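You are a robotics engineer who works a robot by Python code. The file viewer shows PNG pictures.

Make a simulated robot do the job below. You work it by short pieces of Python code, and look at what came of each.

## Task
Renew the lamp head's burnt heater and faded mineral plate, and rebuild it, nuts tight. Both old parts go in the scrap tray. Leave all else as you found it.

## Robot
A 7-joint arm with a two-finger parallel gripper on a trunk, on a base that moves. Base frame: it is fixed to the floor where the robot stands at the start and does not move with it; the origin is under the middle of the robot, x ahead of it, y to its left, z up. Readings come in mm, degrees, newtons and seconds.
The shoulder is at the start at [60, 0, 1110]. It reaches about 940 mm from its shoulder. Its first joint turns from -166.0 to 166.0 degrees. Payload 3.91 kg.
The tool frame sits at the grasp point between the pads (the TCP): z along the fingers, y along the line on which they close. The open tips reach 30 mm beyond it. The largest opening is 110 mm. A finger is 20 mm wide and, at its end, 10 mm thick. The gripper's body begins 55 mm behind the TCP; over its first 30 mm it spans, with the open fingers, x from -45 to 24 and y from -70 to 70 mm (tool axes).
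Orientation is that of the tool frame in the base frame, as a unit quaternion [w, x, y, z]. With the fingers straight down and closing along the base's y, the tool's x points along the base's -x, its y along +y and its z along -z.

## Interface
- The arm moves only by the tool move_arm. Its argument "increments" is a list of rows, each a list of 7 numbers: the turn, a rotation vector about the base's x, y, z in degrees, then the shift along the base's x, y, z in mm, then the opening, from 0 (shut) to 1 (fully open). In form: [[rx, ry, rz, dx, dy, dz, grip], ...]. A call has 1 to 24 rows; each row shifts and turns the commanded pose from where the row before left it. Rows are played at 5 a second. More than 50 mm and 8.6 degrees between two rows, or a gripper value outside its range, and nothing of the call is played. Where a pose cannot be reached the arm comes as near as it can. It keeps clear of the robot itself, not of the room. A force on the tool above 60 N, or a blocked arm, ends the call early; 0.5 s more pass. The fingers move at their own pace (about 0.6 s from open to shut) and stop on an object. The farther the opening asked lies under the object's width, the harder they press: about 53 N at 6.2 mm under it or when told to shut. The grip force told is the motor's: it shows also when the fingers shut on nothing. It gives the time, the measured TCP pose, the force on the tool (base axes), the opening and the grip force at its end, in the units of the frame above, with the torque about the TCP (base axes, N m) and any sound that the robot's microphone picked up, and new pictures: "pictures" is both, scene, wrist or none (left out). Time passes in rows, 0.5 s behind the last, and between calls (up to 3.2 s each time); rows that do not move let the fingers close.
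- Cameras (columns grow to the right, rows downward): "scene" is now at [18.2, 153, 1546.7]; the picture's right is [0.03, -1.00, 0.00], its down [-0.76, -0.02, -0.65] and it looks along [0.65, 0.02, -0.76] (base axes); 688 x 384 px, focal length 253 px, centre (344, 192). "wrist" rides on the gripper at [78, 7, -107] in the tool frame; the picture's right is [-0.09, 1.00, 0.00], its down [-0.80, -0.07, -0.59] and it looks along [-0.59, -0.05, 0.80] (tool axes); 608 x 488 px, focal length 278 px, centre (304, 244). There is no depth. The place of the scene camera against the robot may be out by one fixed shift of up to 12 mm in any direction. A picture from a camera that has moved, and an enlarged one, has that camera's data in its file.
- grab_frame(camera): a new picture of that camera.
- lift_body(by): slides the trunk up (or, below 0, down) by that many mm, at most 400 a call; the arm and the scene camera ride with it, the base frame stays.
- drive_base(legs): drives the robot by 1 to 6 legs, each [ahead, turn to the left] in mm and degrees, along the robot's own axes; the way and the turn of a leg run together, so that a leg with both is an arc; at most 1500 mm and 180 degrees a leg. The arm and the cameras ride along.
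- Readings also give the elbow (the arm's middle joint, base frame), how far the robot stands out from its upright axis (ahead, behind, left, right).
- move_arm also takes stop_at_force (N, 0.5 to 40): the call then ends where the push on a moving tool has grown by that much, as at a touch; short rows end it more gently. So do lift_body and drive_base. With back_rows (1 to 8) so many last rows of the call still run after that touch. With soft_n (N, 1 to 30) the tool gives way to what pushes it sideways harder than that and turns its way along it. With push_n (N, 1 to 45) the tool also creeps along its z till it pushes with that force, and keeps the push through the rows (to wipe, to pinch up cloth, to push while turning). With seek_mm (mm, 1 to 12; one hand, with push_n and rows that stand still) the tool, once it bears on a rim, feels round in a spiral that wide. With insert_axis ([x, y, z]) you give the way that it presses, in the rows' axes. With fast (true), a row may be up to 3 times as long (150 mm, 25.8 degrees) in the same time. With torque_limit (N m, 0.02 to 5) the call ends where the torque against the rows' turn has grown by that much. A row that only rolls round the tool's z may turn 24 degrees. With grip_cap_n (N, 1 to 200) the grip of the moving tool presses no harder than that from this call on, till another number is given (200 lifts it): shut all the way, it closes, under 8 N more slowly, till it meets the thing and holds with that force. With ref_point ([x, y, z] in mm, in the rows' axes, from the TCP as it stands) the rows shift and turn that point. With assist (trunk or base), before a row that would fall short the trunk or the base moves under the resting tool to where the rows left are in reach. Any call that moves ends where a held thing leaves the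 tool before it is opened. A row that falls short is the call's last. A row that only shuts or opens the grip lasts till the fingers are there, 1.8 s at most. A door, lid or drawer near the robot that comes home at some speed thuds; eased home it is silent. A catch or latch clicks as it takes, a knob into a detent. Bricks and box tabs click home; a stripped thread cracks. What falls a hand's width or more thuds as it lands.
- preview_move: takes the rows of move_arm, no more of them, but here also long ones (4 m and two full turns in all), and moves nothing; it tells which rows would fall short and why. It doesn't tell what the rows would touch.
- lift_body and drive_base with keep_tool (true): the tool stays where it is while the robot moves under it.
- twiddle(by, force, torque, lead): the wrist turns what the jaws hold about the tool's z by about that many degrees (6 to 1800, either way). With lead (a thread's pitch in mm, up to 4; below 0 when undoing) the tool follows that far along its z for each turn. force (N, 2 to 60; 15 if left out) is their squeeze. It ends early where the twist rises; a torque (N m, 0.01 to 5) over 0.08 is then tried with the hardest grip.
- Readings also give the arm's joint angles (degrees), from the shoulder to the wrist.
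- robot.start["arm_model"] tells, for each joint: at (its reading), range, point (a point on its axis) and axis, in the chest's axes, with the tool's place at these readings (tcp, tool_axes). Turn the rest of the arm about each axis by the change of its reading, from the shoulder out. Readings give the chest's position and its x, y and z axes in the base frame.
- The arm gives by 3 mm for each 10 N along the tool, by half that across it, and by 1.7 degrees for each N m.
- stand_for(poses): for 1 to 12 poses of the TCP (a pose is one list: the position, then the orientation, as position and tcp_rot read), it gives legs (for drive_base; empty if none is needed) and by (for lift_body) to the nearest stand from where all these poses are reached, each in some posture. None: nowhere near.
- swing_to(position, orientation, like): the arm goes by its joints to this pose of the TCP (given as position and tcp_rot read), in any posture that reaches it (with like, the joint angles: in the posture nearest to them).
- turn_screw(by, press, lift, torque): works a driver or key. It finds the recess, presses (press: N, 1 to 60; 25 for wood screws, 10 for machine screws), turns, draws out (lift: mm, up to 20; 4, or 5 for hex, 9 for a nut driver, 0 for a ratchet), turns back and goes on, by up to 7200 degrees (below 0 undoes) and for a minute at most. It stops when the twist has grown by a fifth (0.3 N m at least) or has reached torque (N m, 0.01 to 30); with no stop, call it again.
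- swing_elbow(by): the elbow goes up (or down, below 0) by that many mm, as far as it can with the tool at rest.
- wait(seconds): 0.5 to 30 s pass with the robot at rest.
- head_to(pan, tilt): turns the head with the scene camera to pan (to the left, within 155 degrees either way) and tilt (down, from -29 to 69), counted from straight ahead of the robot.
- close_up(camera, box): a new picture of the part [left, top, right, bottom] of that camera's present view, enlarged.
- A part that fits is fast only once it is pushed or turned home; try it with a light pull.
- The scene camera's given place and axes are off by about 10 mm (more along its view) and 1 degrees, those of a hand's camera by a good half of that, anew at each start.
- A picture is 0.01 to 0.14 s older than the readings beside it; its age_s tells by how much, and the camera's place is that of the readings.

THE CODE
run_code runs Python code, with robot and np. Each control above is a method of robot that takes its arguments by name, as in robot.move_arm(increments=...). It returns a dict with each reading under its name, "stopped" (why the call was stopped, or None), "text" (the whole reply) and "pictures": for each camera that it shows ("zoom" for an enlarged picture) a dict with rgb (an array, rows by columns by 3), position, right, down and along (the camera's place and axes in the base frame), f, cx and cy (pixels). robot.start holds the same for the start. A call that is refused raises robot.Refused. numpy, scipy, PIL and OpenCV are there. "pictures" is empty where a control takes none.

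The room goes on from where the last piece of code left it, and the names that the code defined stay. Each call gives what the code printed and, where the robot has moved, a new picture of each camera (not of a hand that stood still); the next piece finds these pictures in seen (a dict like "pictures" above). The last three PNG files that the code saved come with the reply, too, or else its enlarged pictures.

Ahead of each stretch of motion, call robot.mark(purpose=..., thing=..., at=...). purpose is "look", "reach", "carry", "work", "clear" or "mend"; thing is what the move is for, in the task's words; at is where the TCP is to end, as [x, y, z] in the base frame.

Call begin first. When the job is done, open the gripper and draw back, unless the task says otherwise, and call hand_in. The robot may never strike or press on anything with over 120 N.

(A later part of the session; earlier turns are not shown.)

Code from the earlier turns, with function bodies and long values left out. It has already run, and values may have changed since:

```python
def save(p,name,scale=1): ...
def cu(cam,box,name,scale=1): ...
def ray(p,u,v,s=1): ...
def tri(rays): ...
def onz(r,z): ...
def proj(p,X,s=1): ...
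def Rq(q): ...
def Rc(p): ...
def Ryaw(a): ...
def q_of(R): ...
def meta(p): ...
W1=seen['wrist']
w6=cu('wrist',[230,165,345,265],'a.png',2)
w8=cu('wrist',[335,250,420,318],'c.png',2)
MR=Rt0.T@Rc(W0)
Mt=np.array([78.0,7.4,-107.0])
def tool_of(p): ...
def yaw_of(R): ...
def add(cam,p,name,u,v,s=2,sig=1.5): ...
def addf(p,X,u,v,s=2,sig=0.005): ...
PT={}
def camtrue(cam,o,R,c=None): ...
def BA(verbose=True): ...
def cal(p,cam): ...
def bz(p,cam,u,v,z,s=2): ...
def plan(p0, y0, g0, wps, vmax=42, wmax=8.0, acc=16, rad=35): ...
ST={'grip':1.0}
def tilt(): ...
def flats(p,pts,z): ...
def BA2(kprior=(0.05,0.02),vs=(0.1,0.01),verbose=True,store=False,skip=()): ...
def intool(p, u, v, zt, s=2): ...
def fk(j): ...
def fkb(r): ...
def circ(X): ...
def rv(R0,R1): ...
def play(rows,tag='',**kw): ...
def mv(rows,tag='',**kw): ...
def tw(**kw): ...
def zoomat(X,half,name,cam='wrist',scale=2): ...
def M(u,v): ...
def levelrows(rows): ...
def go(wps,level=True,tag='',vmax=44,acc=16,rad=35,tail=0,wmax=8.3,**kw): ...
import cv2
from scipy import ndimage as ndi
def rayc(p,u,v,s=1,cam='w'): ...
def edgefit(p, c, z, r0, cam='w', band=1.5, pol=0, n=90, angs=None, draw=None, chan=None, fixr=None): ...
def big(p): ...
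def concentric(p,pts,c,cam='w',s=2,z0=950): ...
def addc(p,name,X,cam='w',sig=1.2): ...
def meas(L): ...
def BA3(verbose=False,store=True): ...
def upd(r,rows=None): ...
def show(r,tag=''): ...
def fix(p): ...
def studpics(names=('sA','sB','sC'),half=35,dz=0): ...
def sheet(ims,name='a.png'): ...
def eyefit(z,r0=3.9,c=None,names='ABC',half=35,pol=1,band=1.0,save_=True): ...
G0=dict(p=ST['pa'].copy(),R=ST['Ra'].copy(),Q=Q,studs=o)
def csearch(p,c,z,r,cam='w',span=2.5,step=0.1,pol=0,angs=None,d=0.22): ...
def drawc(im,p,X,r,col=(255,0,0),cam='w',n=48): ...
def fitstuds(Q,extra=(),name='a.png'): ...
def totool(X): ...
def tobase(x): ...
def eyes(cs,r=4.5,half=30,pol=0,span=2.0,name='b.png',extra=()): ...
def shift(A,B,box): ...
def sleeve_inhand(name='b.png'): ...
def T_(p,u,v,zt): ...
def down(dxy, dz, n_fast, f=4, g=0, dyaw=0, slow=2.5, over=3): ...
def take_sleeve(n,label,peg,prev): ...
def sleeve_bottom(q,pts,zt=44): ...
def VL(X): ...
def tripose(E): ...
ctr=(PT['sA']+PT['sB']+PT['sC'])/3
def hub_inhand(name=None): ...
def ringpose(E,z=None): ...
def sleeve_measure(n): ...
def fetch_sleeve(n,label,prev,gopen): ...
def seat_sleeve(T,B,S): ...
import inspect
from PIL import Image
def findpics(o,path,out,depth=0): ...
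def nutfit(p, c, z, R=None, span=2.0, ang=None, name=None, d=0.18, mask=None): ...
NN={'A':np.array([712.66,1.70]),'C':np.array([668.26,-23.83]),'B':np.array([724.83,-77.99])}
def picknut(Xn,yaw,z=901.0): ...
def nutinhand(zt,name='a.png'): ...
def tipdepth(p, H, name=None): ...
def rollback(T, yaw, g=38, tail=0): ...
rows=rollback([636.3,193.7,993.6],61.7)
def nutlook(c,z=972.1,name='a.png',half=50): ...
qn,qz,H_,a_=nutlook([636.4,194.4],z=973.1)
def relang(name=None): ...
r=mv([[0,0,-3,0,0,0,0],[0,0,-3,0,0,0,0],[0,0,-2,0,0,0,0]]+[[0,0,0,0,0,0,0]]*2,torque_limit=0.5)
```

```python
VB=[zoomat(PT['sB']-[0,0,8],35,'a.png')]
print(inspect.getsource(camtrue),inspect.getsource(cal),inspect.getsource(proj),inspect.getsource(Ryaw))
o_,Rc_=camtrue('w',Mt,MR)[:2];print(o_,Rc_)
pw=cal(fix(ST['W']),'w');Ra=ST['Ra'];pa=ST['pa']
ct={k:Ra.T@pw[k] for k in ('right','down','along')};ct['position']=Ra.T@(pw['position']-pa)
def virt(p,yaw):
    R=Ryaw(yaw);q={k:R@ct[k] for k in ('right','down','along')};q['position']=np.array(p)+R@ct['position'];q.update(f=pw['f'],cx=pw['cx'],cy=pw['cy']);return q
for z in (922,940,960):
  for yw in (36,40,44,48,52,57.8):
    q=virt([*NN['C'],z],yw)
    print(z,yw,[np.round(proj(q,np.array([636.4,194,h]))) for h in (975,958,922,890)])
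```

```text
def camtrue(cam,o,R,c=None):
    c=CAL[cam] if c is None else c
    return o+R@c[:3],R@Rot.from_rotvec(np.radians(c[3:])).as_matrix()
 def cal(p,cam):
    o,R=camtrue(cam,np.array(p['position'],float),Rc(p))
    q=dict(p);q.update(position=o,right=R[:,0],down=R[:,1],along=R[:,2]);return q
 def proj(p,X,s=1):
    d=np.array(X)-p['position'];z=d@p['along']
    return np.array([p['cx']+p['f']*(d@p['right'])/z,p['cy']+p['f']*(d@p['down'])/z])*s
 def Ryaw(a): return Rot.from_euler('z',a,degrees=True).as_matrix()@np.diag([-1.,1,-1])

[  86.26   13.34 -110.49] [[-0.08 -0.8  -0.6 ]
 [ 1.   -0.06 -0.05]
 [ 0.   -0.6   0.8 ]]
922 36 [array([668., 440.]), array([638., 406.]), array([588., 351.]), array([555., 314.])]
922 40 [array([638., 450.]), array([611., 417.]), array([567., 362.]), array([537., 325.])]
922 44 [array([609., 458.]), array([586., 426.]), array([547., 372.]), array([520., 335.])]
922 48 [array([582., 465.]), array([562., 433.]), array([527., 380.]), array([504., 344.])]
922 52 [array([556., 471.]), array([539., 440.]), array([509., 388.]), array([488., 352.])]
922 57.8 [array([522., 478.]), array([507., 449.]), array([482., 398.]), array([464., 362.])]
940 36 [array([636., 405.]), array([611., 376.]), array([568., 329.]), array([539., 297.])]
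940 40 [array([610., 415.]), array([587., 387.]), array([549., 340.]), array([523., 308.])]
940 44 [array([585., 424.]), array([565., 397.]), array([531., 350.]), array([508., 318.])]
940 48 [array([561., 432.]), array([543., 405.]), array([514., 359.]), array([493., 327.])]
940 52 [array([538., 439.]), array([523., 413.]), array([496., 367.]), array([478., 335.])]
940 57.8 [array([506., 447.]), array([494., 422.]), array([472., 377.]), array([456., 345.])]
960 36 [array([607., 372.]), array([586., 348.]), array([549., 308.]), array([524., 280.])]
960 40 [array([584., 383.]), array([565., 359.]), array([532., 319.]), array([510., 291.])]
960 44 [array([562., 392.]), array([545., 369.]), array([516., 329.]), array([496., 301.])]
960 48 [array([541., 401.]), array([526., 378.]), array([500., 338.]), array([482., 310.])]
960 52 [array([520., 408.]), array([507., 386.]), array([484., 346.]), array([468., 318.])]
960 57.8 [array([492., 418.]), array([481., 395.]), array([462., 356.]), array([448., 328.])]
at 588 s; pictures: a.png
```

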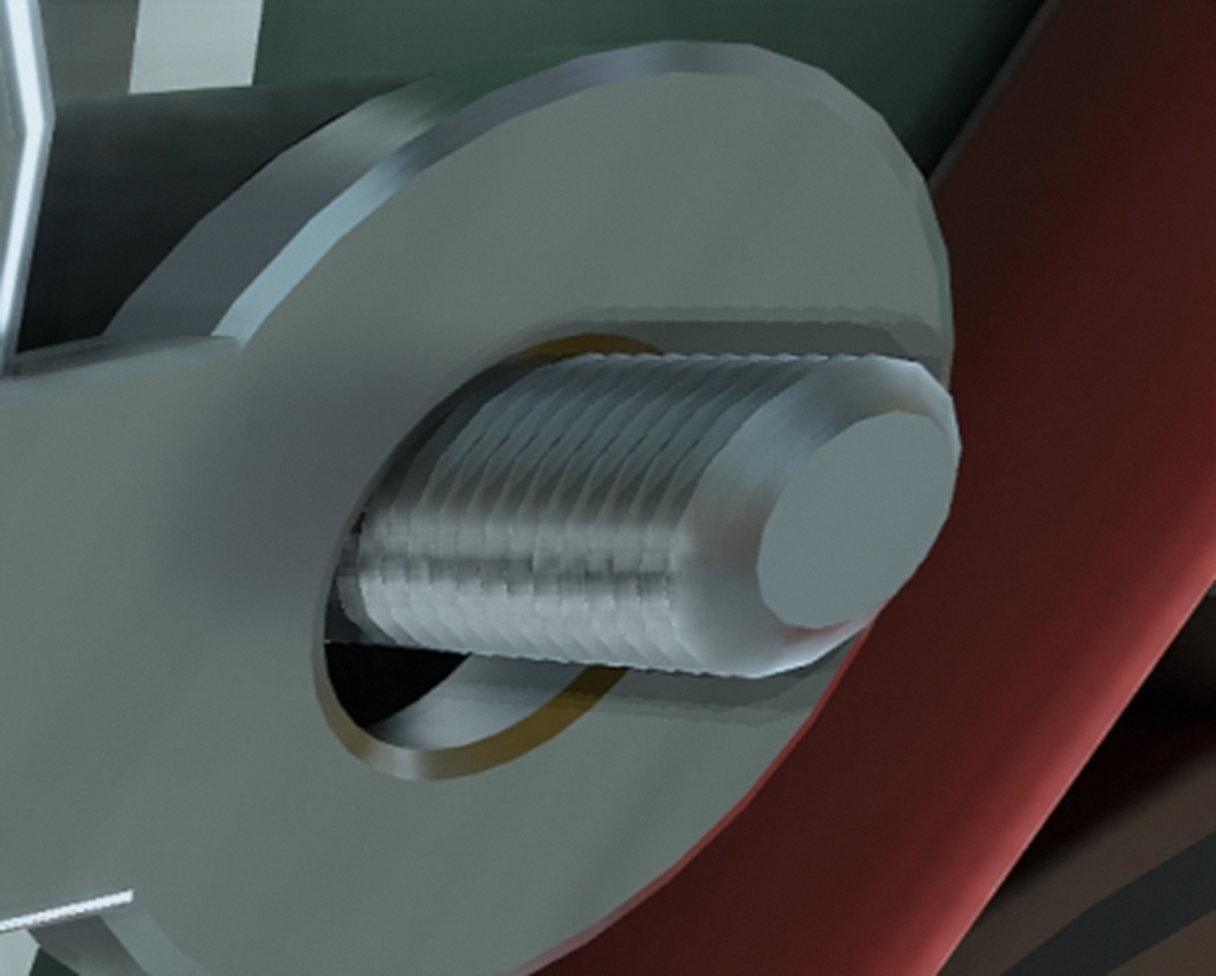

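```python
p=ST['p'].copy();y=ST['yaw']
robot.mark(purpose='clear',thing='first brass nut',at=[p[0],p[1],1025])
mv([[0,0,0,0,0,0,38]])
robot.mark(purpose='reach',thing='second brass nut',at=[*NN['C'],901])
r=go([([p[0],p[1],1025],y,38),([660,60,1015],40,38),([*NN['C'],975],46,38),([*NN['C'],928],46,38)],rad=22,acc=13,vmax=40)
SV=[zoomat(np.array([636.4,194,955]),40,'a.png'),zoomat(np.array([636.4,194,910]),40,'b.png')]
cu('scene',[325,165,400,248],'c.png',2)
```

```text
p [636.87 194.03 993.09] act [ 0.21 -0.01  0.06] yaw 29.79 tilt [-0.01  0.16] actrot [-0.01  0.01  0.03] | F [-0.19, -0.07, 0.14] T [-0.01, -0.03, 0.0] w 38.3 gf 0.1 t 588.3
     dev [ 0.53 -0.03  0.14] j [-10.2, 32.1, 4.6, 102.2, -3.5, 45.6, -6.2] elb [381.0, 85.5, 1414.5] 51.0 stop: None
 p [668.3  -23.85 928.06] act [ 0.32 -0.21  0.49] yaw 46.00 tilt [-0.01  0.01] actrot [ 0.08 -0.11 -0.01] | F [0.3, 0.0, 0.0] T [0.02, 0.0, 0.0] w 38.3 gf 0.2 t 590.9
     dev [ 0.41 -0.28  0.63] j [15.6, 38.7, 5.7, 103.8, -5.6, 37.7, -45.7] elb [424.5, -22.1, 1387.0] 51.0 stop: None
at 591 s; pictures: scene, wrist, a.png, b.png, c.png
```

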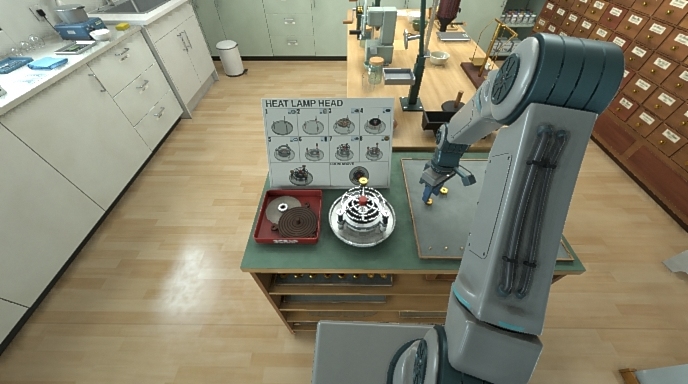

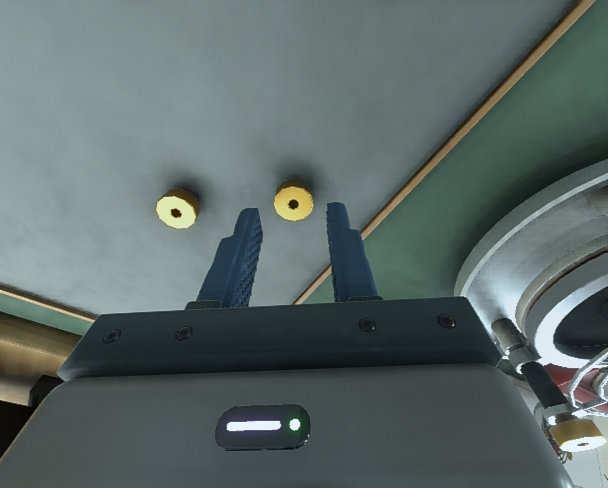

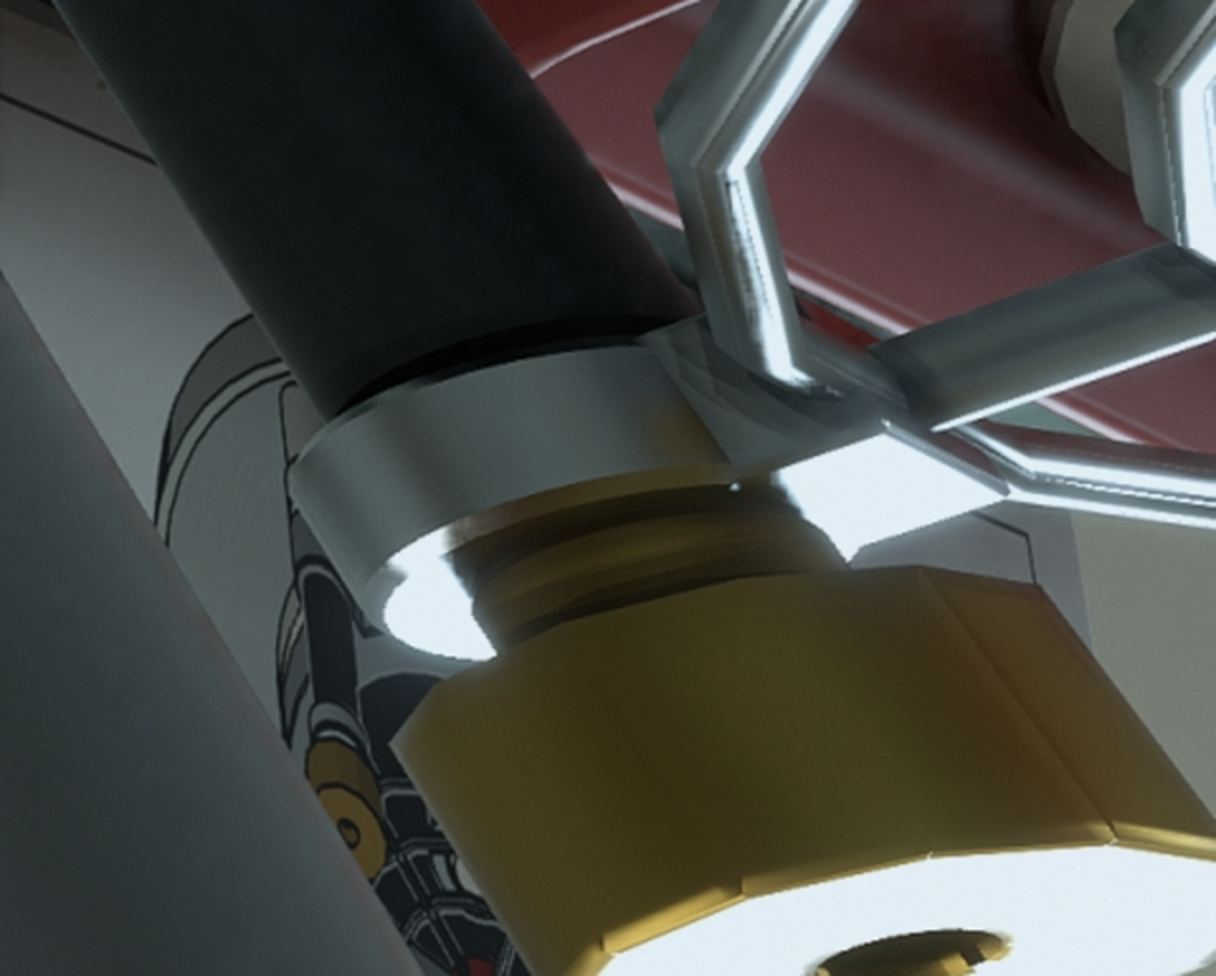

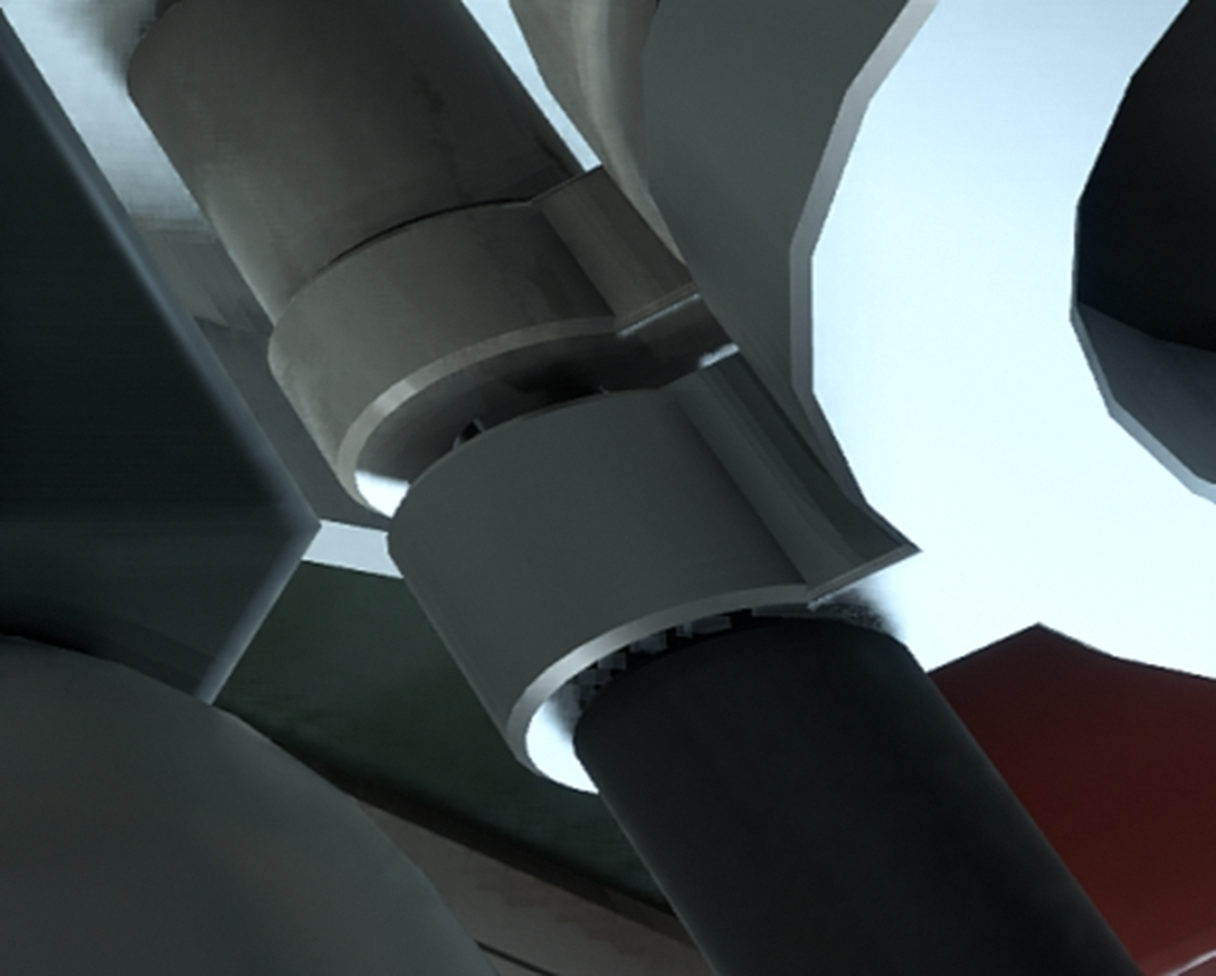

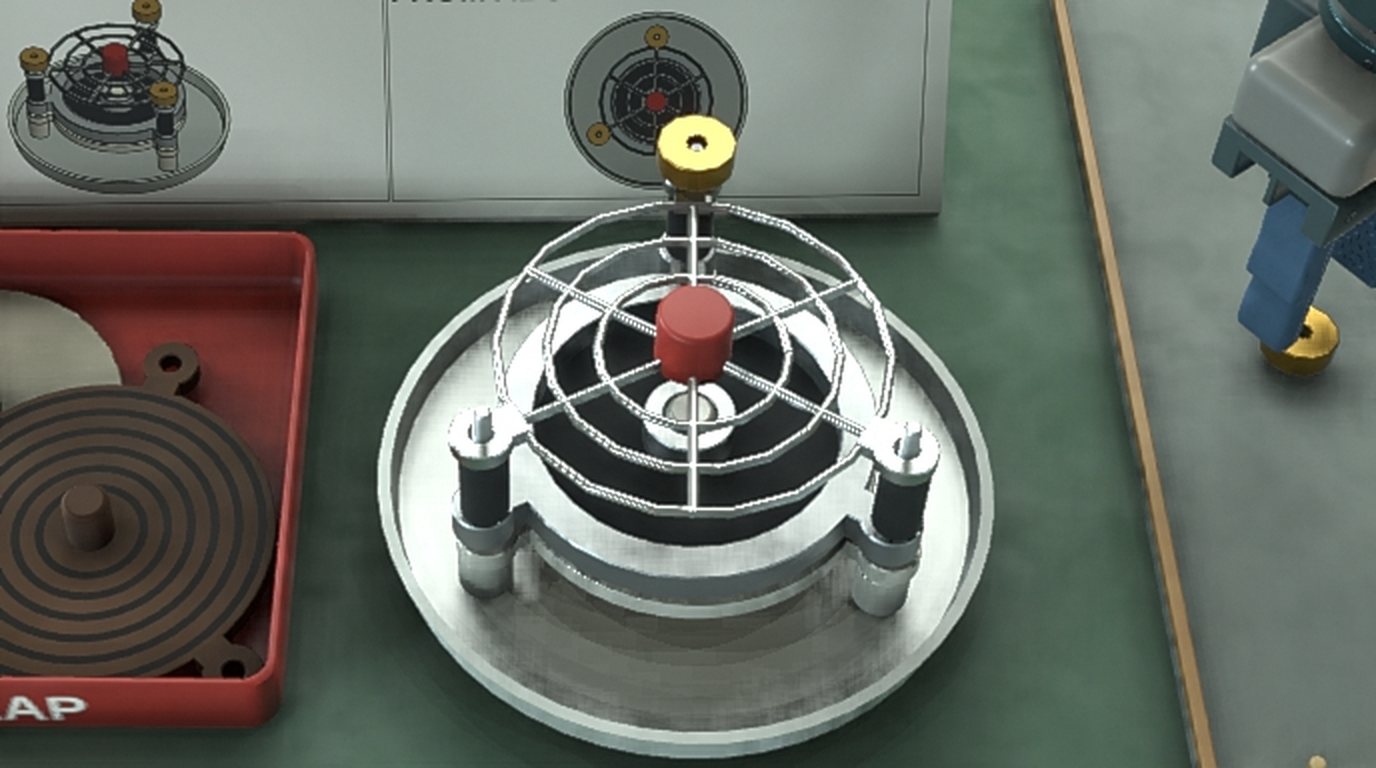

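```python
def rectify(ps,c,z0,z1,half=20,s=9,cam='w'):
    # picture on the upright plane through the stud's axis, facing the camera
    out=None
    for p in ps:
        q=cal(p,cam);v=np.array(c[:2])-q['position'][:2];v/=np.linalg.norm(v);rt=np.array([v[1],-v[0]])
        u=np.arange(-half,half,1/s);z=np.arange(z1,z0,-1/s);U_,Z_=np.meshgrid(u,z)
        X=np.stack([c[0]+U_*rt[0],c[1]+U_*rt[1],Z_],2)-q['position'];zz=X@q['along']
        mx=(q['cx']+q['f']*(X@q['right'])/zz-0.5).astype(np.float32);my=(q['cy']+q['f']*(X@q['down'])/zz-0.5).astype(np.float32)
        im=cv2.remap(p['rgb'],mx,my,cv2.INTER_CUBIC);ok=(mx>1)&(my>1)&(mx<p['rgb'].shape[1]-2)&(my<p['rgb'].shape[0]-2)
        if out is None: out=im*ok[...,None]
        else: out[ok]=im[ok]
    out=(255*(out/255.)**0.6).astype(np.uint8).copy()
    for h in range(int(np.ceil(z0/5)*5),int(z1),5):
        yy=int((z1-h)*s);cv2.line(out,(0,yy),(14,yy),(255,255,0),1);cv2.putText(out,str(h),(16,yy+4),0,0.38,(255,255,0),1)
    el=np.degrees(np.arctan2(q['position'][2]-(z0+z1)/2,np.linalg.norm(np.array(c[:2])-q['position'][:2])));print('elevation %.1f'%el)
    return out
SV+=[zoomat(np.array([636.4,194,935]),40,None),zoomat(np.array([636.4,194,885]),40,None),zoomat(np.array([636.4,194,966]),40,None)]
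cC=np.array([636.4,194.0])
ims=[rectify([SV[3],SV[2],SV[1],SV[4],SV[0]],cC,875,982)]
for o,c in ((w8,PT['sA']),(w6,PT['sA']),(w6,PT['sC'])): ims.append(rectify([W1,o],c,875,982))
Image.fromarray(np.hstack(ims)).save('a.png')
Image.fromarray(rectify([SV[4],SV[0]],cC,942,978,half=18,s=28)).save('b.png')
```

```text
elevation 22.0
elevation 46.6
elevation 46.6
elevation 37.6
elevation 16.1
at 591 s; pictures: a.png, b.png
```

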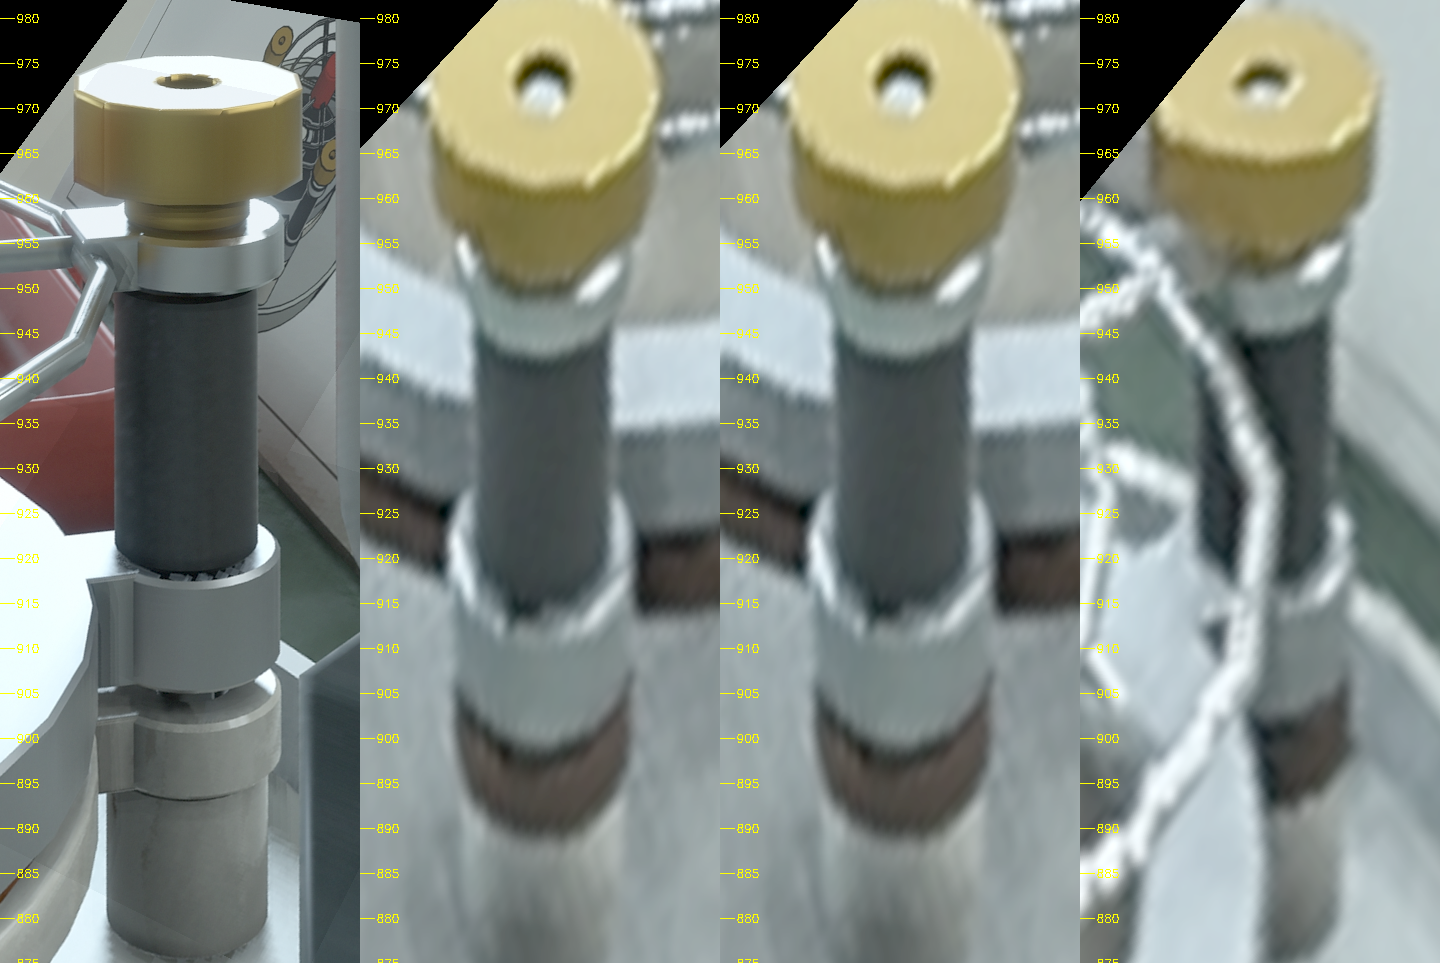

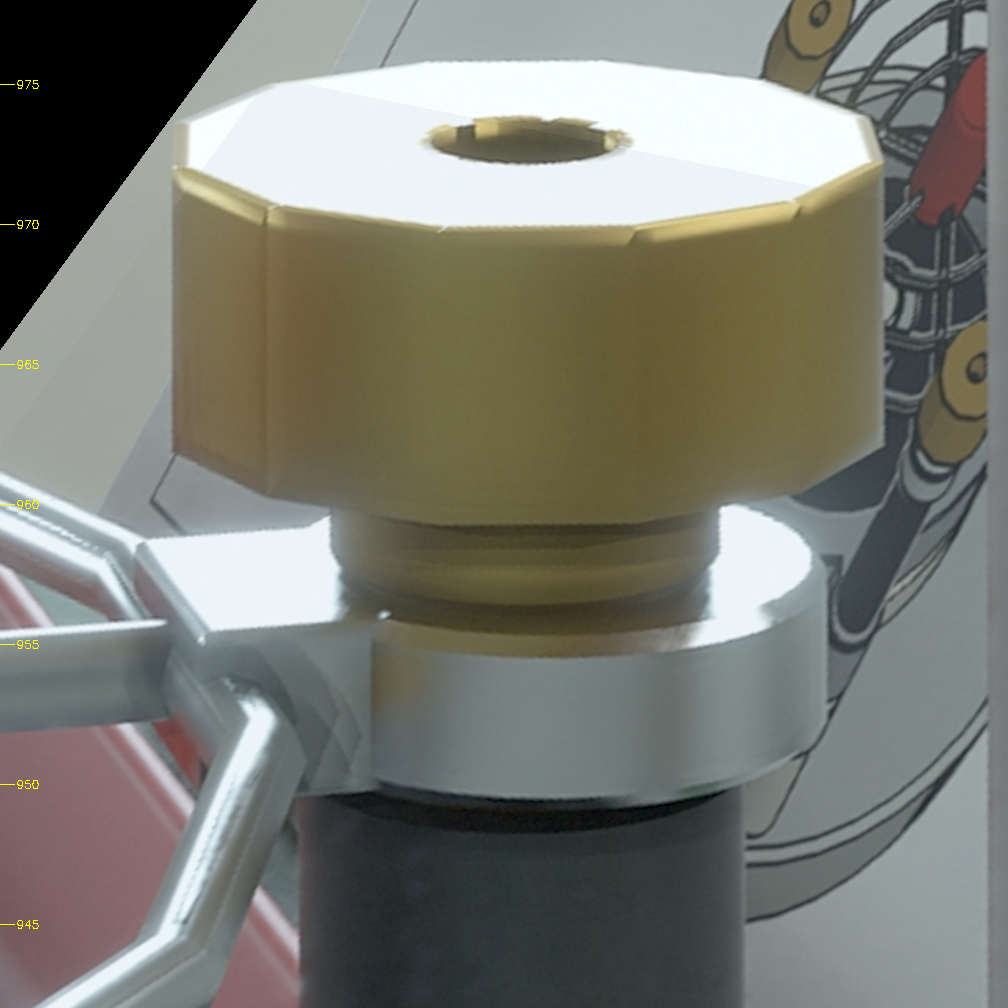

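```python
qn=zoomat(np.r_[NN['C'],879.5],45,None);X_,a_,R_,s_,im=nutfit(qn,NN['C'],879.1);print('C',X_,a_,R_)
qn=zoomat(np.r_[NN['B'],879.5],45,None);X_,a_,R_,s_,im=nutfit(qn,NN['B'],879.1);print('B',X_,a_,R_)
p=ST['p'].copy();y=ST['yaw'];TC_=np.array([636.6,193.9])
robot.mark(purpose='mend',thing='first brass nut',at=[*TC_,993.5])
r=go([([p[0],p[1],975],y,38),([660,60,1018],38,38),([*TC_,1030],23.8,38),([*TC_,1012],23.8,38),([*TC_,1004],23.8,38)],rad=18,acc=13,vmax=40)
qn,qz,H_,a_=nutlook(TC_,z=972.8)
VB.append(zoomat(PT['sB']-[0,0,8],35,'b.png'))
```

```text
C [668.83 -24.49 879.1 ] 13.065369175736006 12.8810824731328
B [725.44 -78.24 879.1 ] 0.6660459668282346 12.840996737863986
 p [ 636.61  193.89 1004.01] act [ 0.05 -0.06  0.11] yaw 23.79 tilt [ 0. -0.] actrot [-0.05  0.   -0.07] | F [0.8, -0.3, -0.3] T [0.04, -0.02, 0.05] w 38.3 gf 0.1 t 593.6
     dev [ 0.06 -0.08  0.14] j [-10.9, 31.1, 3.7, 101.9, -2.6, 47.1, -0.9] elb [375.1, 83.9, 1422.0] 51.0 stop: None
[636.88 193.56 972.8 ] corner 9.0 R 12.90 hole [637.26 193.58 972.7 ] tool [-0.47 -0.45 31.42] tip depth [4.21 2.75]
at 594 s; pictures: scene, wrist, a.png, b.png
```

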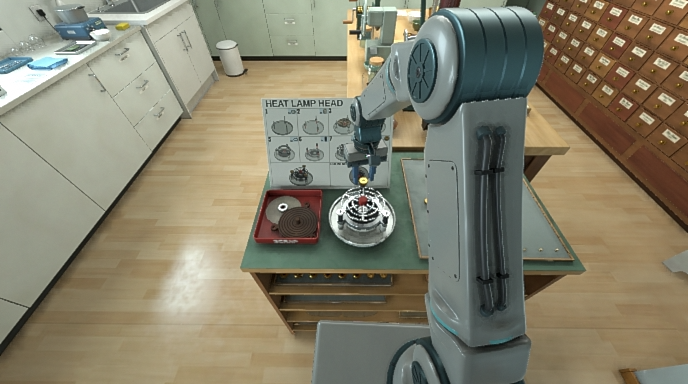

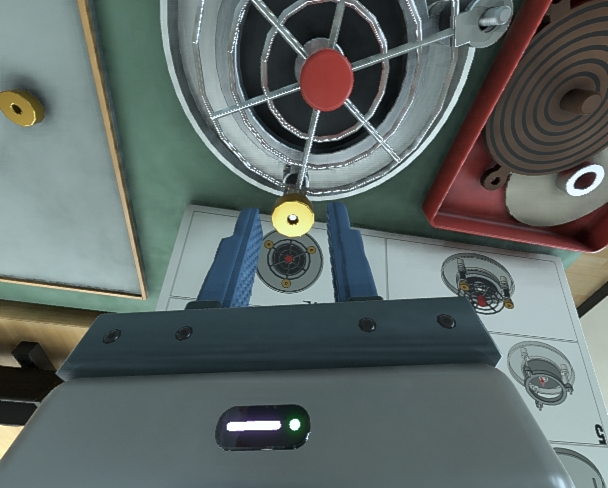

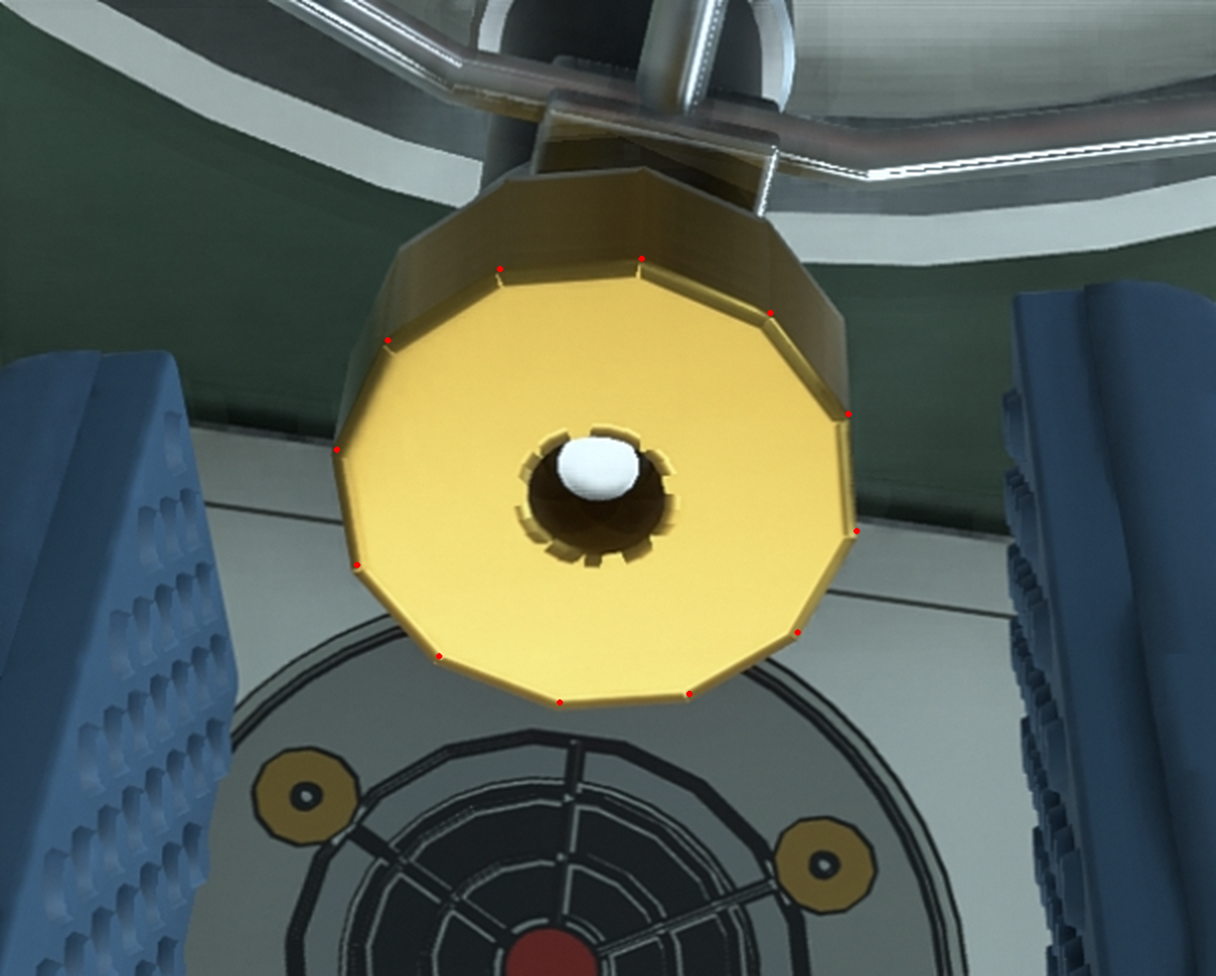

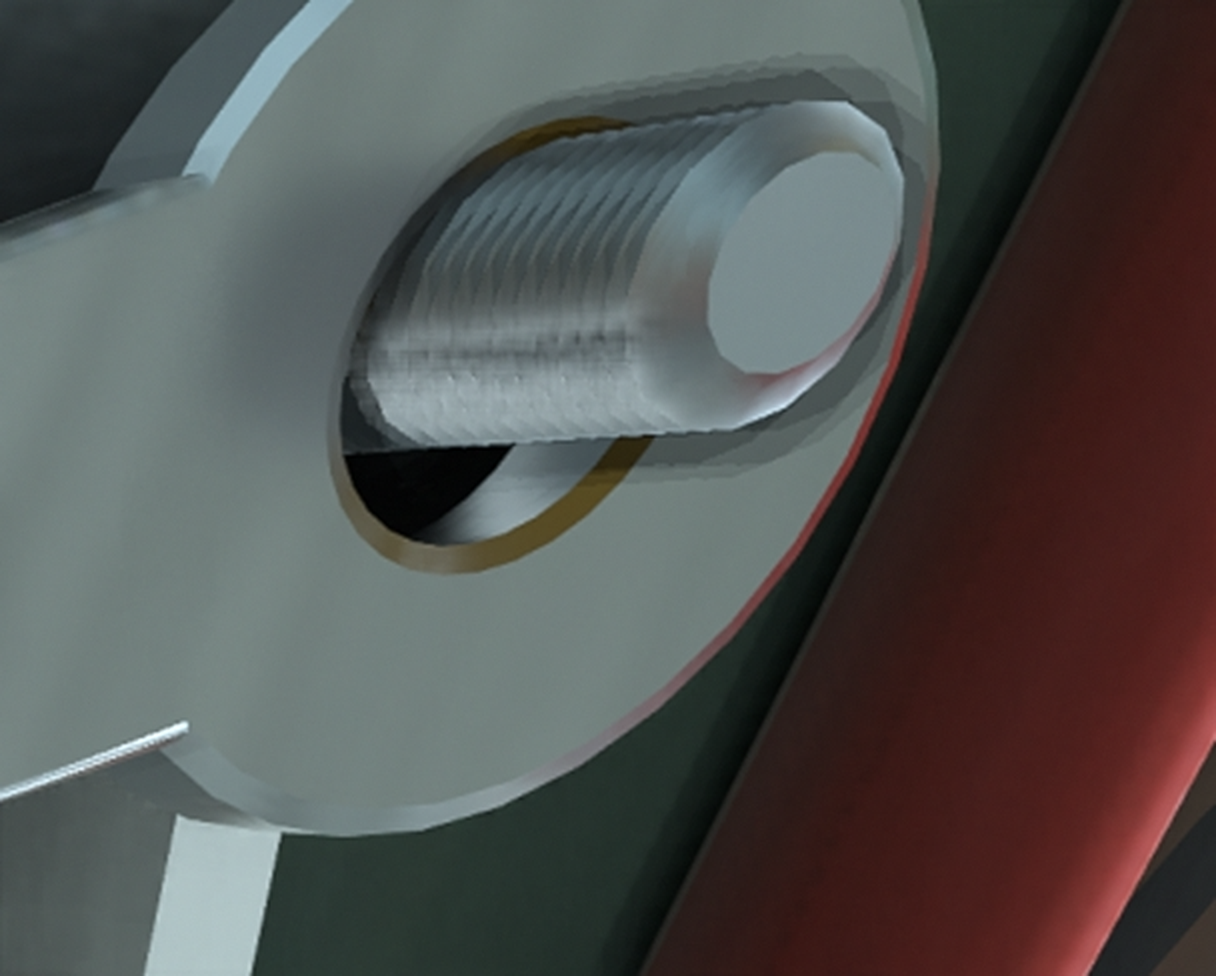

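```python
r=mv([[0,0,0.2,0.35,-0.25,-5,37],[0,0,0,0,0,-4,35],[0,0,0,0,0,-1.4,33],[0,0,0,0,0,0,0]],grip_cap_n=35)
st=[3,6,10,14,18,20,20,16,9,4]
r=mv([[0,0,a,0,0,a/360,0] for a in st])
relang('a.png')
```

```text
p [636.97 193.53 993.34] act [ 0.01 -0.16 -0.39] yaw 23.93 tilt [ 0.04 -0.06] actrot [-0.06  0.1  -0.1 ] | F [-0.8, 0.2, 0.4] T [0.02, -0.01, 0.08] w 23.0 gf 30.8 t 595.4
     dev [ 0.03 -0.42 -1.01] j [-10.9, 32.2, 3.6, 102.2, -2.7, 45.9, -0.9] elb [381.3, 86.1, 1413.5] 51.0 stop: None
 p [636.96 193.53 993.66] act [-0.24  0.15 -0.32] yaw 143.98 tilt [0.04 0.06] actrot [-0.01  0.01  0.09] | F [-1.5, -1.1, -3.2] T [0.05, -0.04, -0.02] w 22.3 gf 31.5 t 597.8
     dev [-0.25  0.16 -0.34] j [10.5, 36.0, 32.6, 102.4, -25.0, 48.9, -103.2] elb [410.9, 17.6, 1405.1] 51.0 stop: None
nut corner 29.8, against the hand -9.2, apothem 12.60, tip depth 2.95
at 598 s; pictures: scene, wrist, a.png
```

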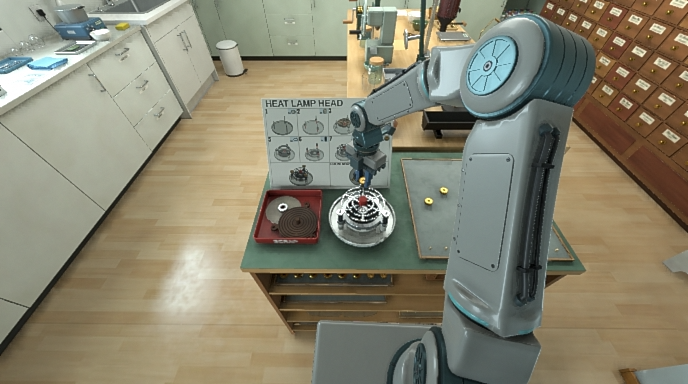

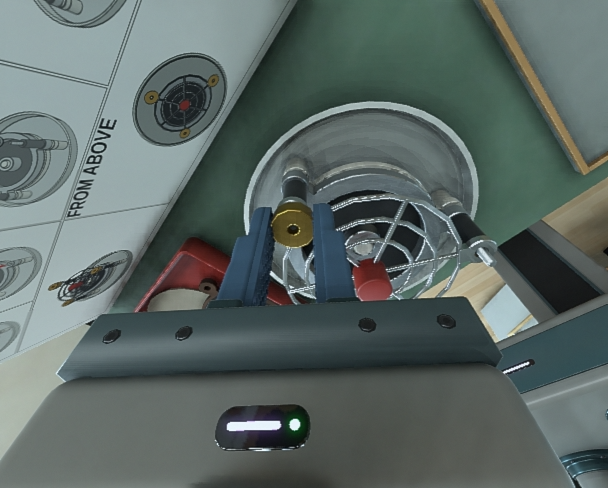

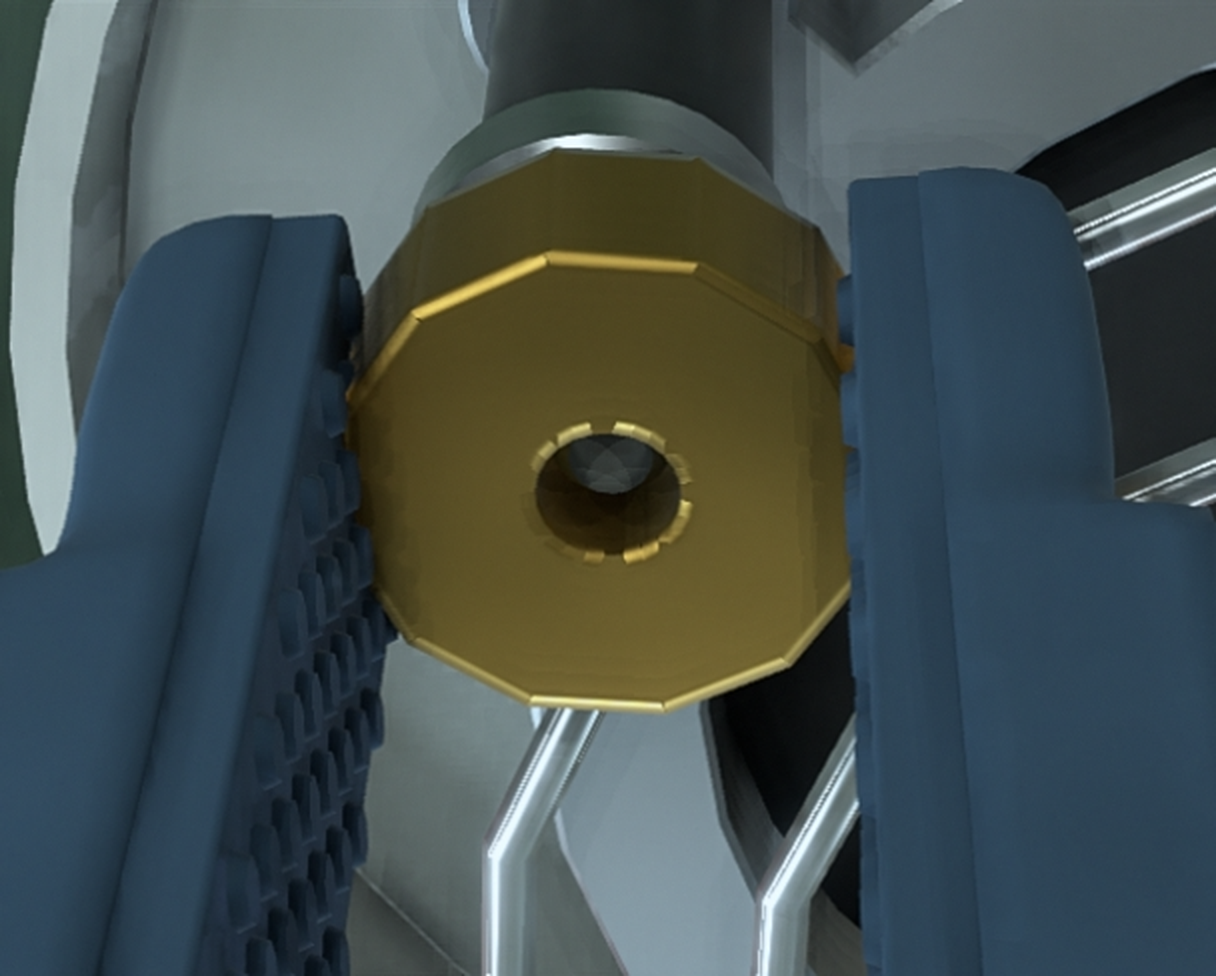

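```python
VA=[zoomat(PT['sA']-[0,0,15],30,None)]
p=ST['p'].copy();y=ST['yaw'];TG=np.array([563.3,185.2])
mv([[0,0,0,0,0,0,38]])
robot.mark(purpose='mend',thing='wire guard',at=[*TG,989])
r=go([([p[0],p[1],1018],y-8,38),([*TG,1020],72,36),([*TG,1000],66.4,36)],rad=12,acc=13,vmax=40)
def guardstate(zE=958.0,names='ABC'):
    Q=studpics(tuple('s'+n for n in names),half=35,dz=-5);S={};E={};ims=[]
    for n in names:
        q=Q['s'+n];im=big(q);c=PT['s'+n]
        X,sc=csearch(q,c,970.4,1.95);X,sc=csearch(q,X,970.4,1.95,span=0.15,step=0.03,d=0.12);drawc(im,q,X,1.95,n=24);S[n]=X
        Y,s2=csearch(q,X,zE-0.5,10.0,span=2.0,d=0.15);Y,s2=csearch(q,Y,zE-0.5,10.0,span=0.15,step=0.03,d=0.1);drawc(im,q,Y,10.0)
        Z,s3=csearch(q,X,zE,4.5,span=2.0,d=0.15);Z,s3=csearch(q,Z,zE,4.5,span=0.15,step=0.03,d=0.1);drawc(im,q,Z,4.5);E[n]=Z
        print(n,'tip',X[:2],'%.1f'%sc,'outer-tip',(Y-X)[:2],'%.1f'%s2,'hole-tip',(Z-X)[:2],'%.1f'%s3);ims.append(im)
    sheet(ims,'a.png');return Q,S,E
GS1=guardstate(names='AB')
Image.fromarray(rectify(VA,PT['sA'],936,972,half=18,s=26)).save('b.png')
```

```text
p [636.98 193.61 993.93] act [0.02 0.1  0.37] yaw 144.00 tilt [0.05 0.07] actrot [-0.02 -0.01  0.05] | F [-0.26, 0.05, -0.98] T [-0.02, 0.0, -0.02] w 38.4 gf 0.1 t 598.9
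     dev [0.06 0.27 0.96] j [10.5, 36.0, 32.6, 102.2, -24.9, 49.1, -103.2] elb [406.6, 22.7, 1401.0] 51.0 stop: None
 p [563.17 185.24 999.92] act [-1.03  0.34 -0.63] yaw 66.39 tilt [0.01 0.  ] actrot [-0.2  -0.05 -0.13] | F [-0.1, 0.3, -0.1] T [0.0, -0.01, 0.0] w 36.4 gf 0.0 t 601.8
     dev [-1.34  0.43 -0.82] j [-2.3, 24.0, 16.6, 116.8, -10.6, 40.6, -33.6] elb [341.3, 52.7, 1445.1] 51.0 stop: None
A tip [532.23 118.44] 1.6 outer-tip [1.02 0.6 ] 1.9 hole-tip [0.97 0.53] 2.2
B tip [518.61 244.87] 3.0 outer-tip [0.97 0.86] 1.9 hole-tip [0.93 1.03] 2.1
elevation 42.1
at 602 s; pictures: scene, wrist, a.png, b.png
```

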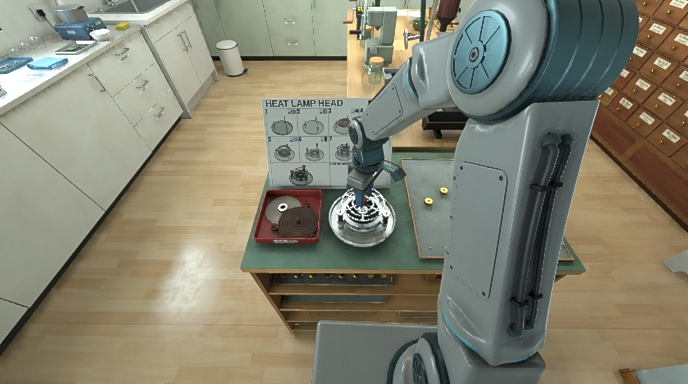

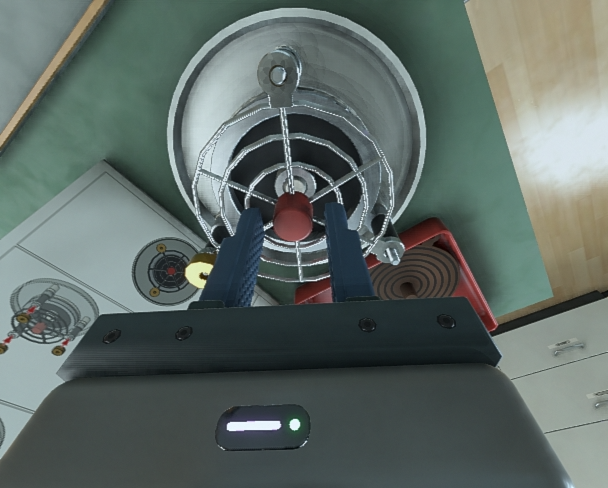

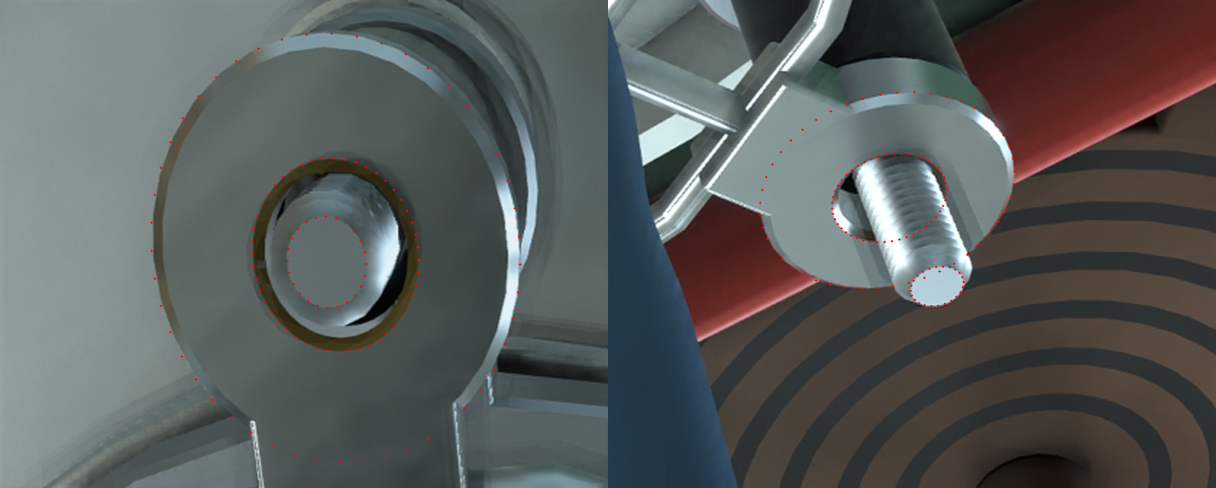

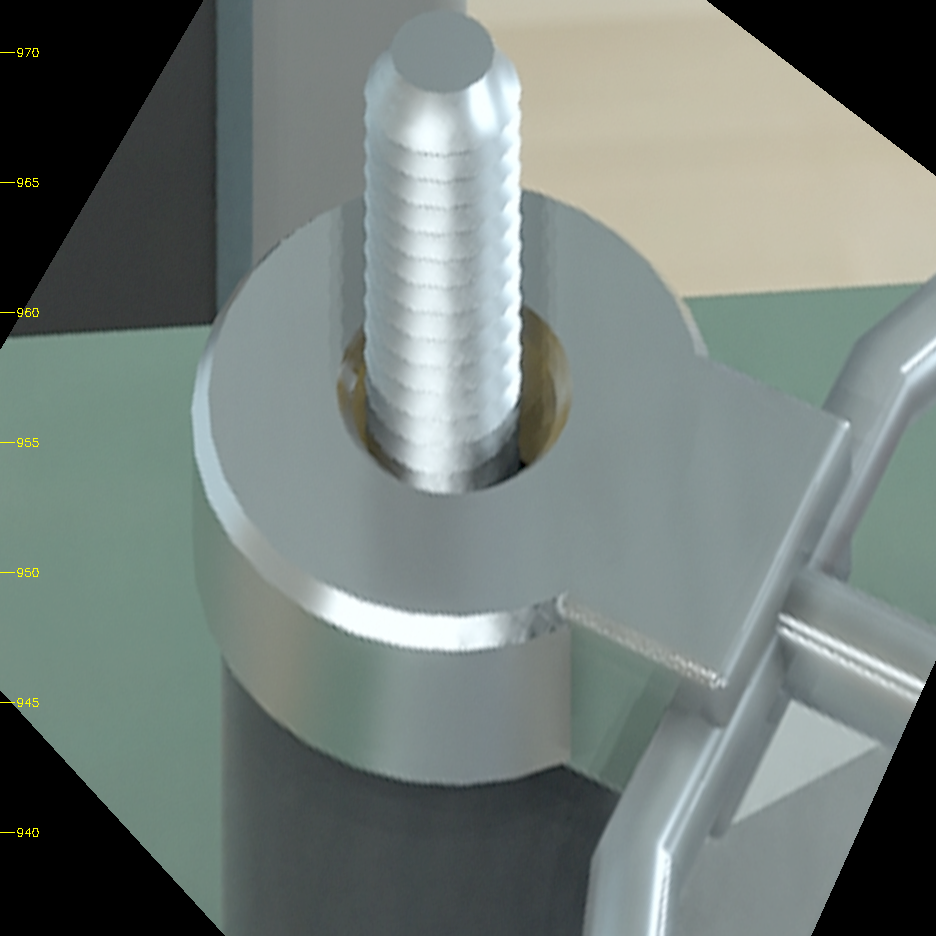

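```python
def g0fit(Q,names='ABC',zs=np.arange(956.4,958.8,0.2)):
    T={};res=[]
    for n in names:
        X,sc=csearch(Q['s'+n],PT['s'+n],970.4,1.95);T[n],sc=csearch(Q['s'+n],X,970.4,1.95,span=0.15,step=0.03,d=0.12)
    for z in zs:
        O=[]
        for n in names:
            Y,s2=csearch(Q['s'+n],T[n],z,4.5,span=2.0,d=0.15);Y,s2=csearch(Q['s'+n],Y,z,4.5,span=0.15,step=0.03,d=0.1);O.append((Y-T[n])[:2])
        O=np.array(O);P_=np.array([PT['s'+n][:2]-ctr[:2] for n in names])
        A_=np.array([[[1,0,-p[1]],[0,1,p[0]]] for p in P_]).reshape(-1,3);x=np.linalg.lstsq(A_,O.ravel(),rcond=None)[0]
        res.append((np.linalg.norm(A_@x-O.ravel()),z,x))
    e,z,x=min(res,key=lambda t:t[0]);print('eyelet top %.2f shift'%z,x[:2],'turn %.2f'%np.degrees(x[2]),'res %.2f'%e);return z,x
g0fit(G0['Q']);g0fit(GS1[0],'AB')
r=mv([[0,0,0,0,0,-5,36],[0,0,0,0,0,-4.5,35],[0,0,0,0,0,-1.4,32],[0,0,0,0,0,0,0]],grip_cap_n=40)
GS2=guardstate(names='AB');g0fit(GS2[0],'AB')
print(totool(GS2[2]['A']),totool(GS2[2]['B']))
```

```text
eyelet top 957.80 shift [ 0.15 -0.05] turn 0.04 res 0.05
eyelet top 958.60 shift [0.92 0.51] turn -0.01 res 0.02
 p [563.18 185.33 988.95] act [ 0.01  0.12 -0.09] yaw 66.39 tilt [ 0.03 -0.02] actrot [-0.03  0.04 -0.02] | F [0.4, -0.6, 0.1] T [-0.02, 0.1, 0.0] w 22.2 gf 36.8 t 603.6
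     dev [ 0.02  0.32 -0.25] j [-2.5, 25.3, 16.3, 117.0, -11.0, 39.2, -33.5] elb [350.6, 55.5, 1441.7] 51.0 stop: None
A tip [533.66 118.01] 1.6 outer-tip [0.33 0.76] 2.1 hole-tip [0.37 0.76] 2.2
B tip [518.95 245.96] 2.9 outer-tip [0.43 0.8 ] 2.0 hole-tip [0.5  0.97] 2.1
eyelet top 958.20 shift [0.39 0.73] turn -0.05 res 0.04
[72.74 -0.03 30.95] [-38.84  64.69  30.84]
at 604 s; pictures: scene, wrist, a.png
```

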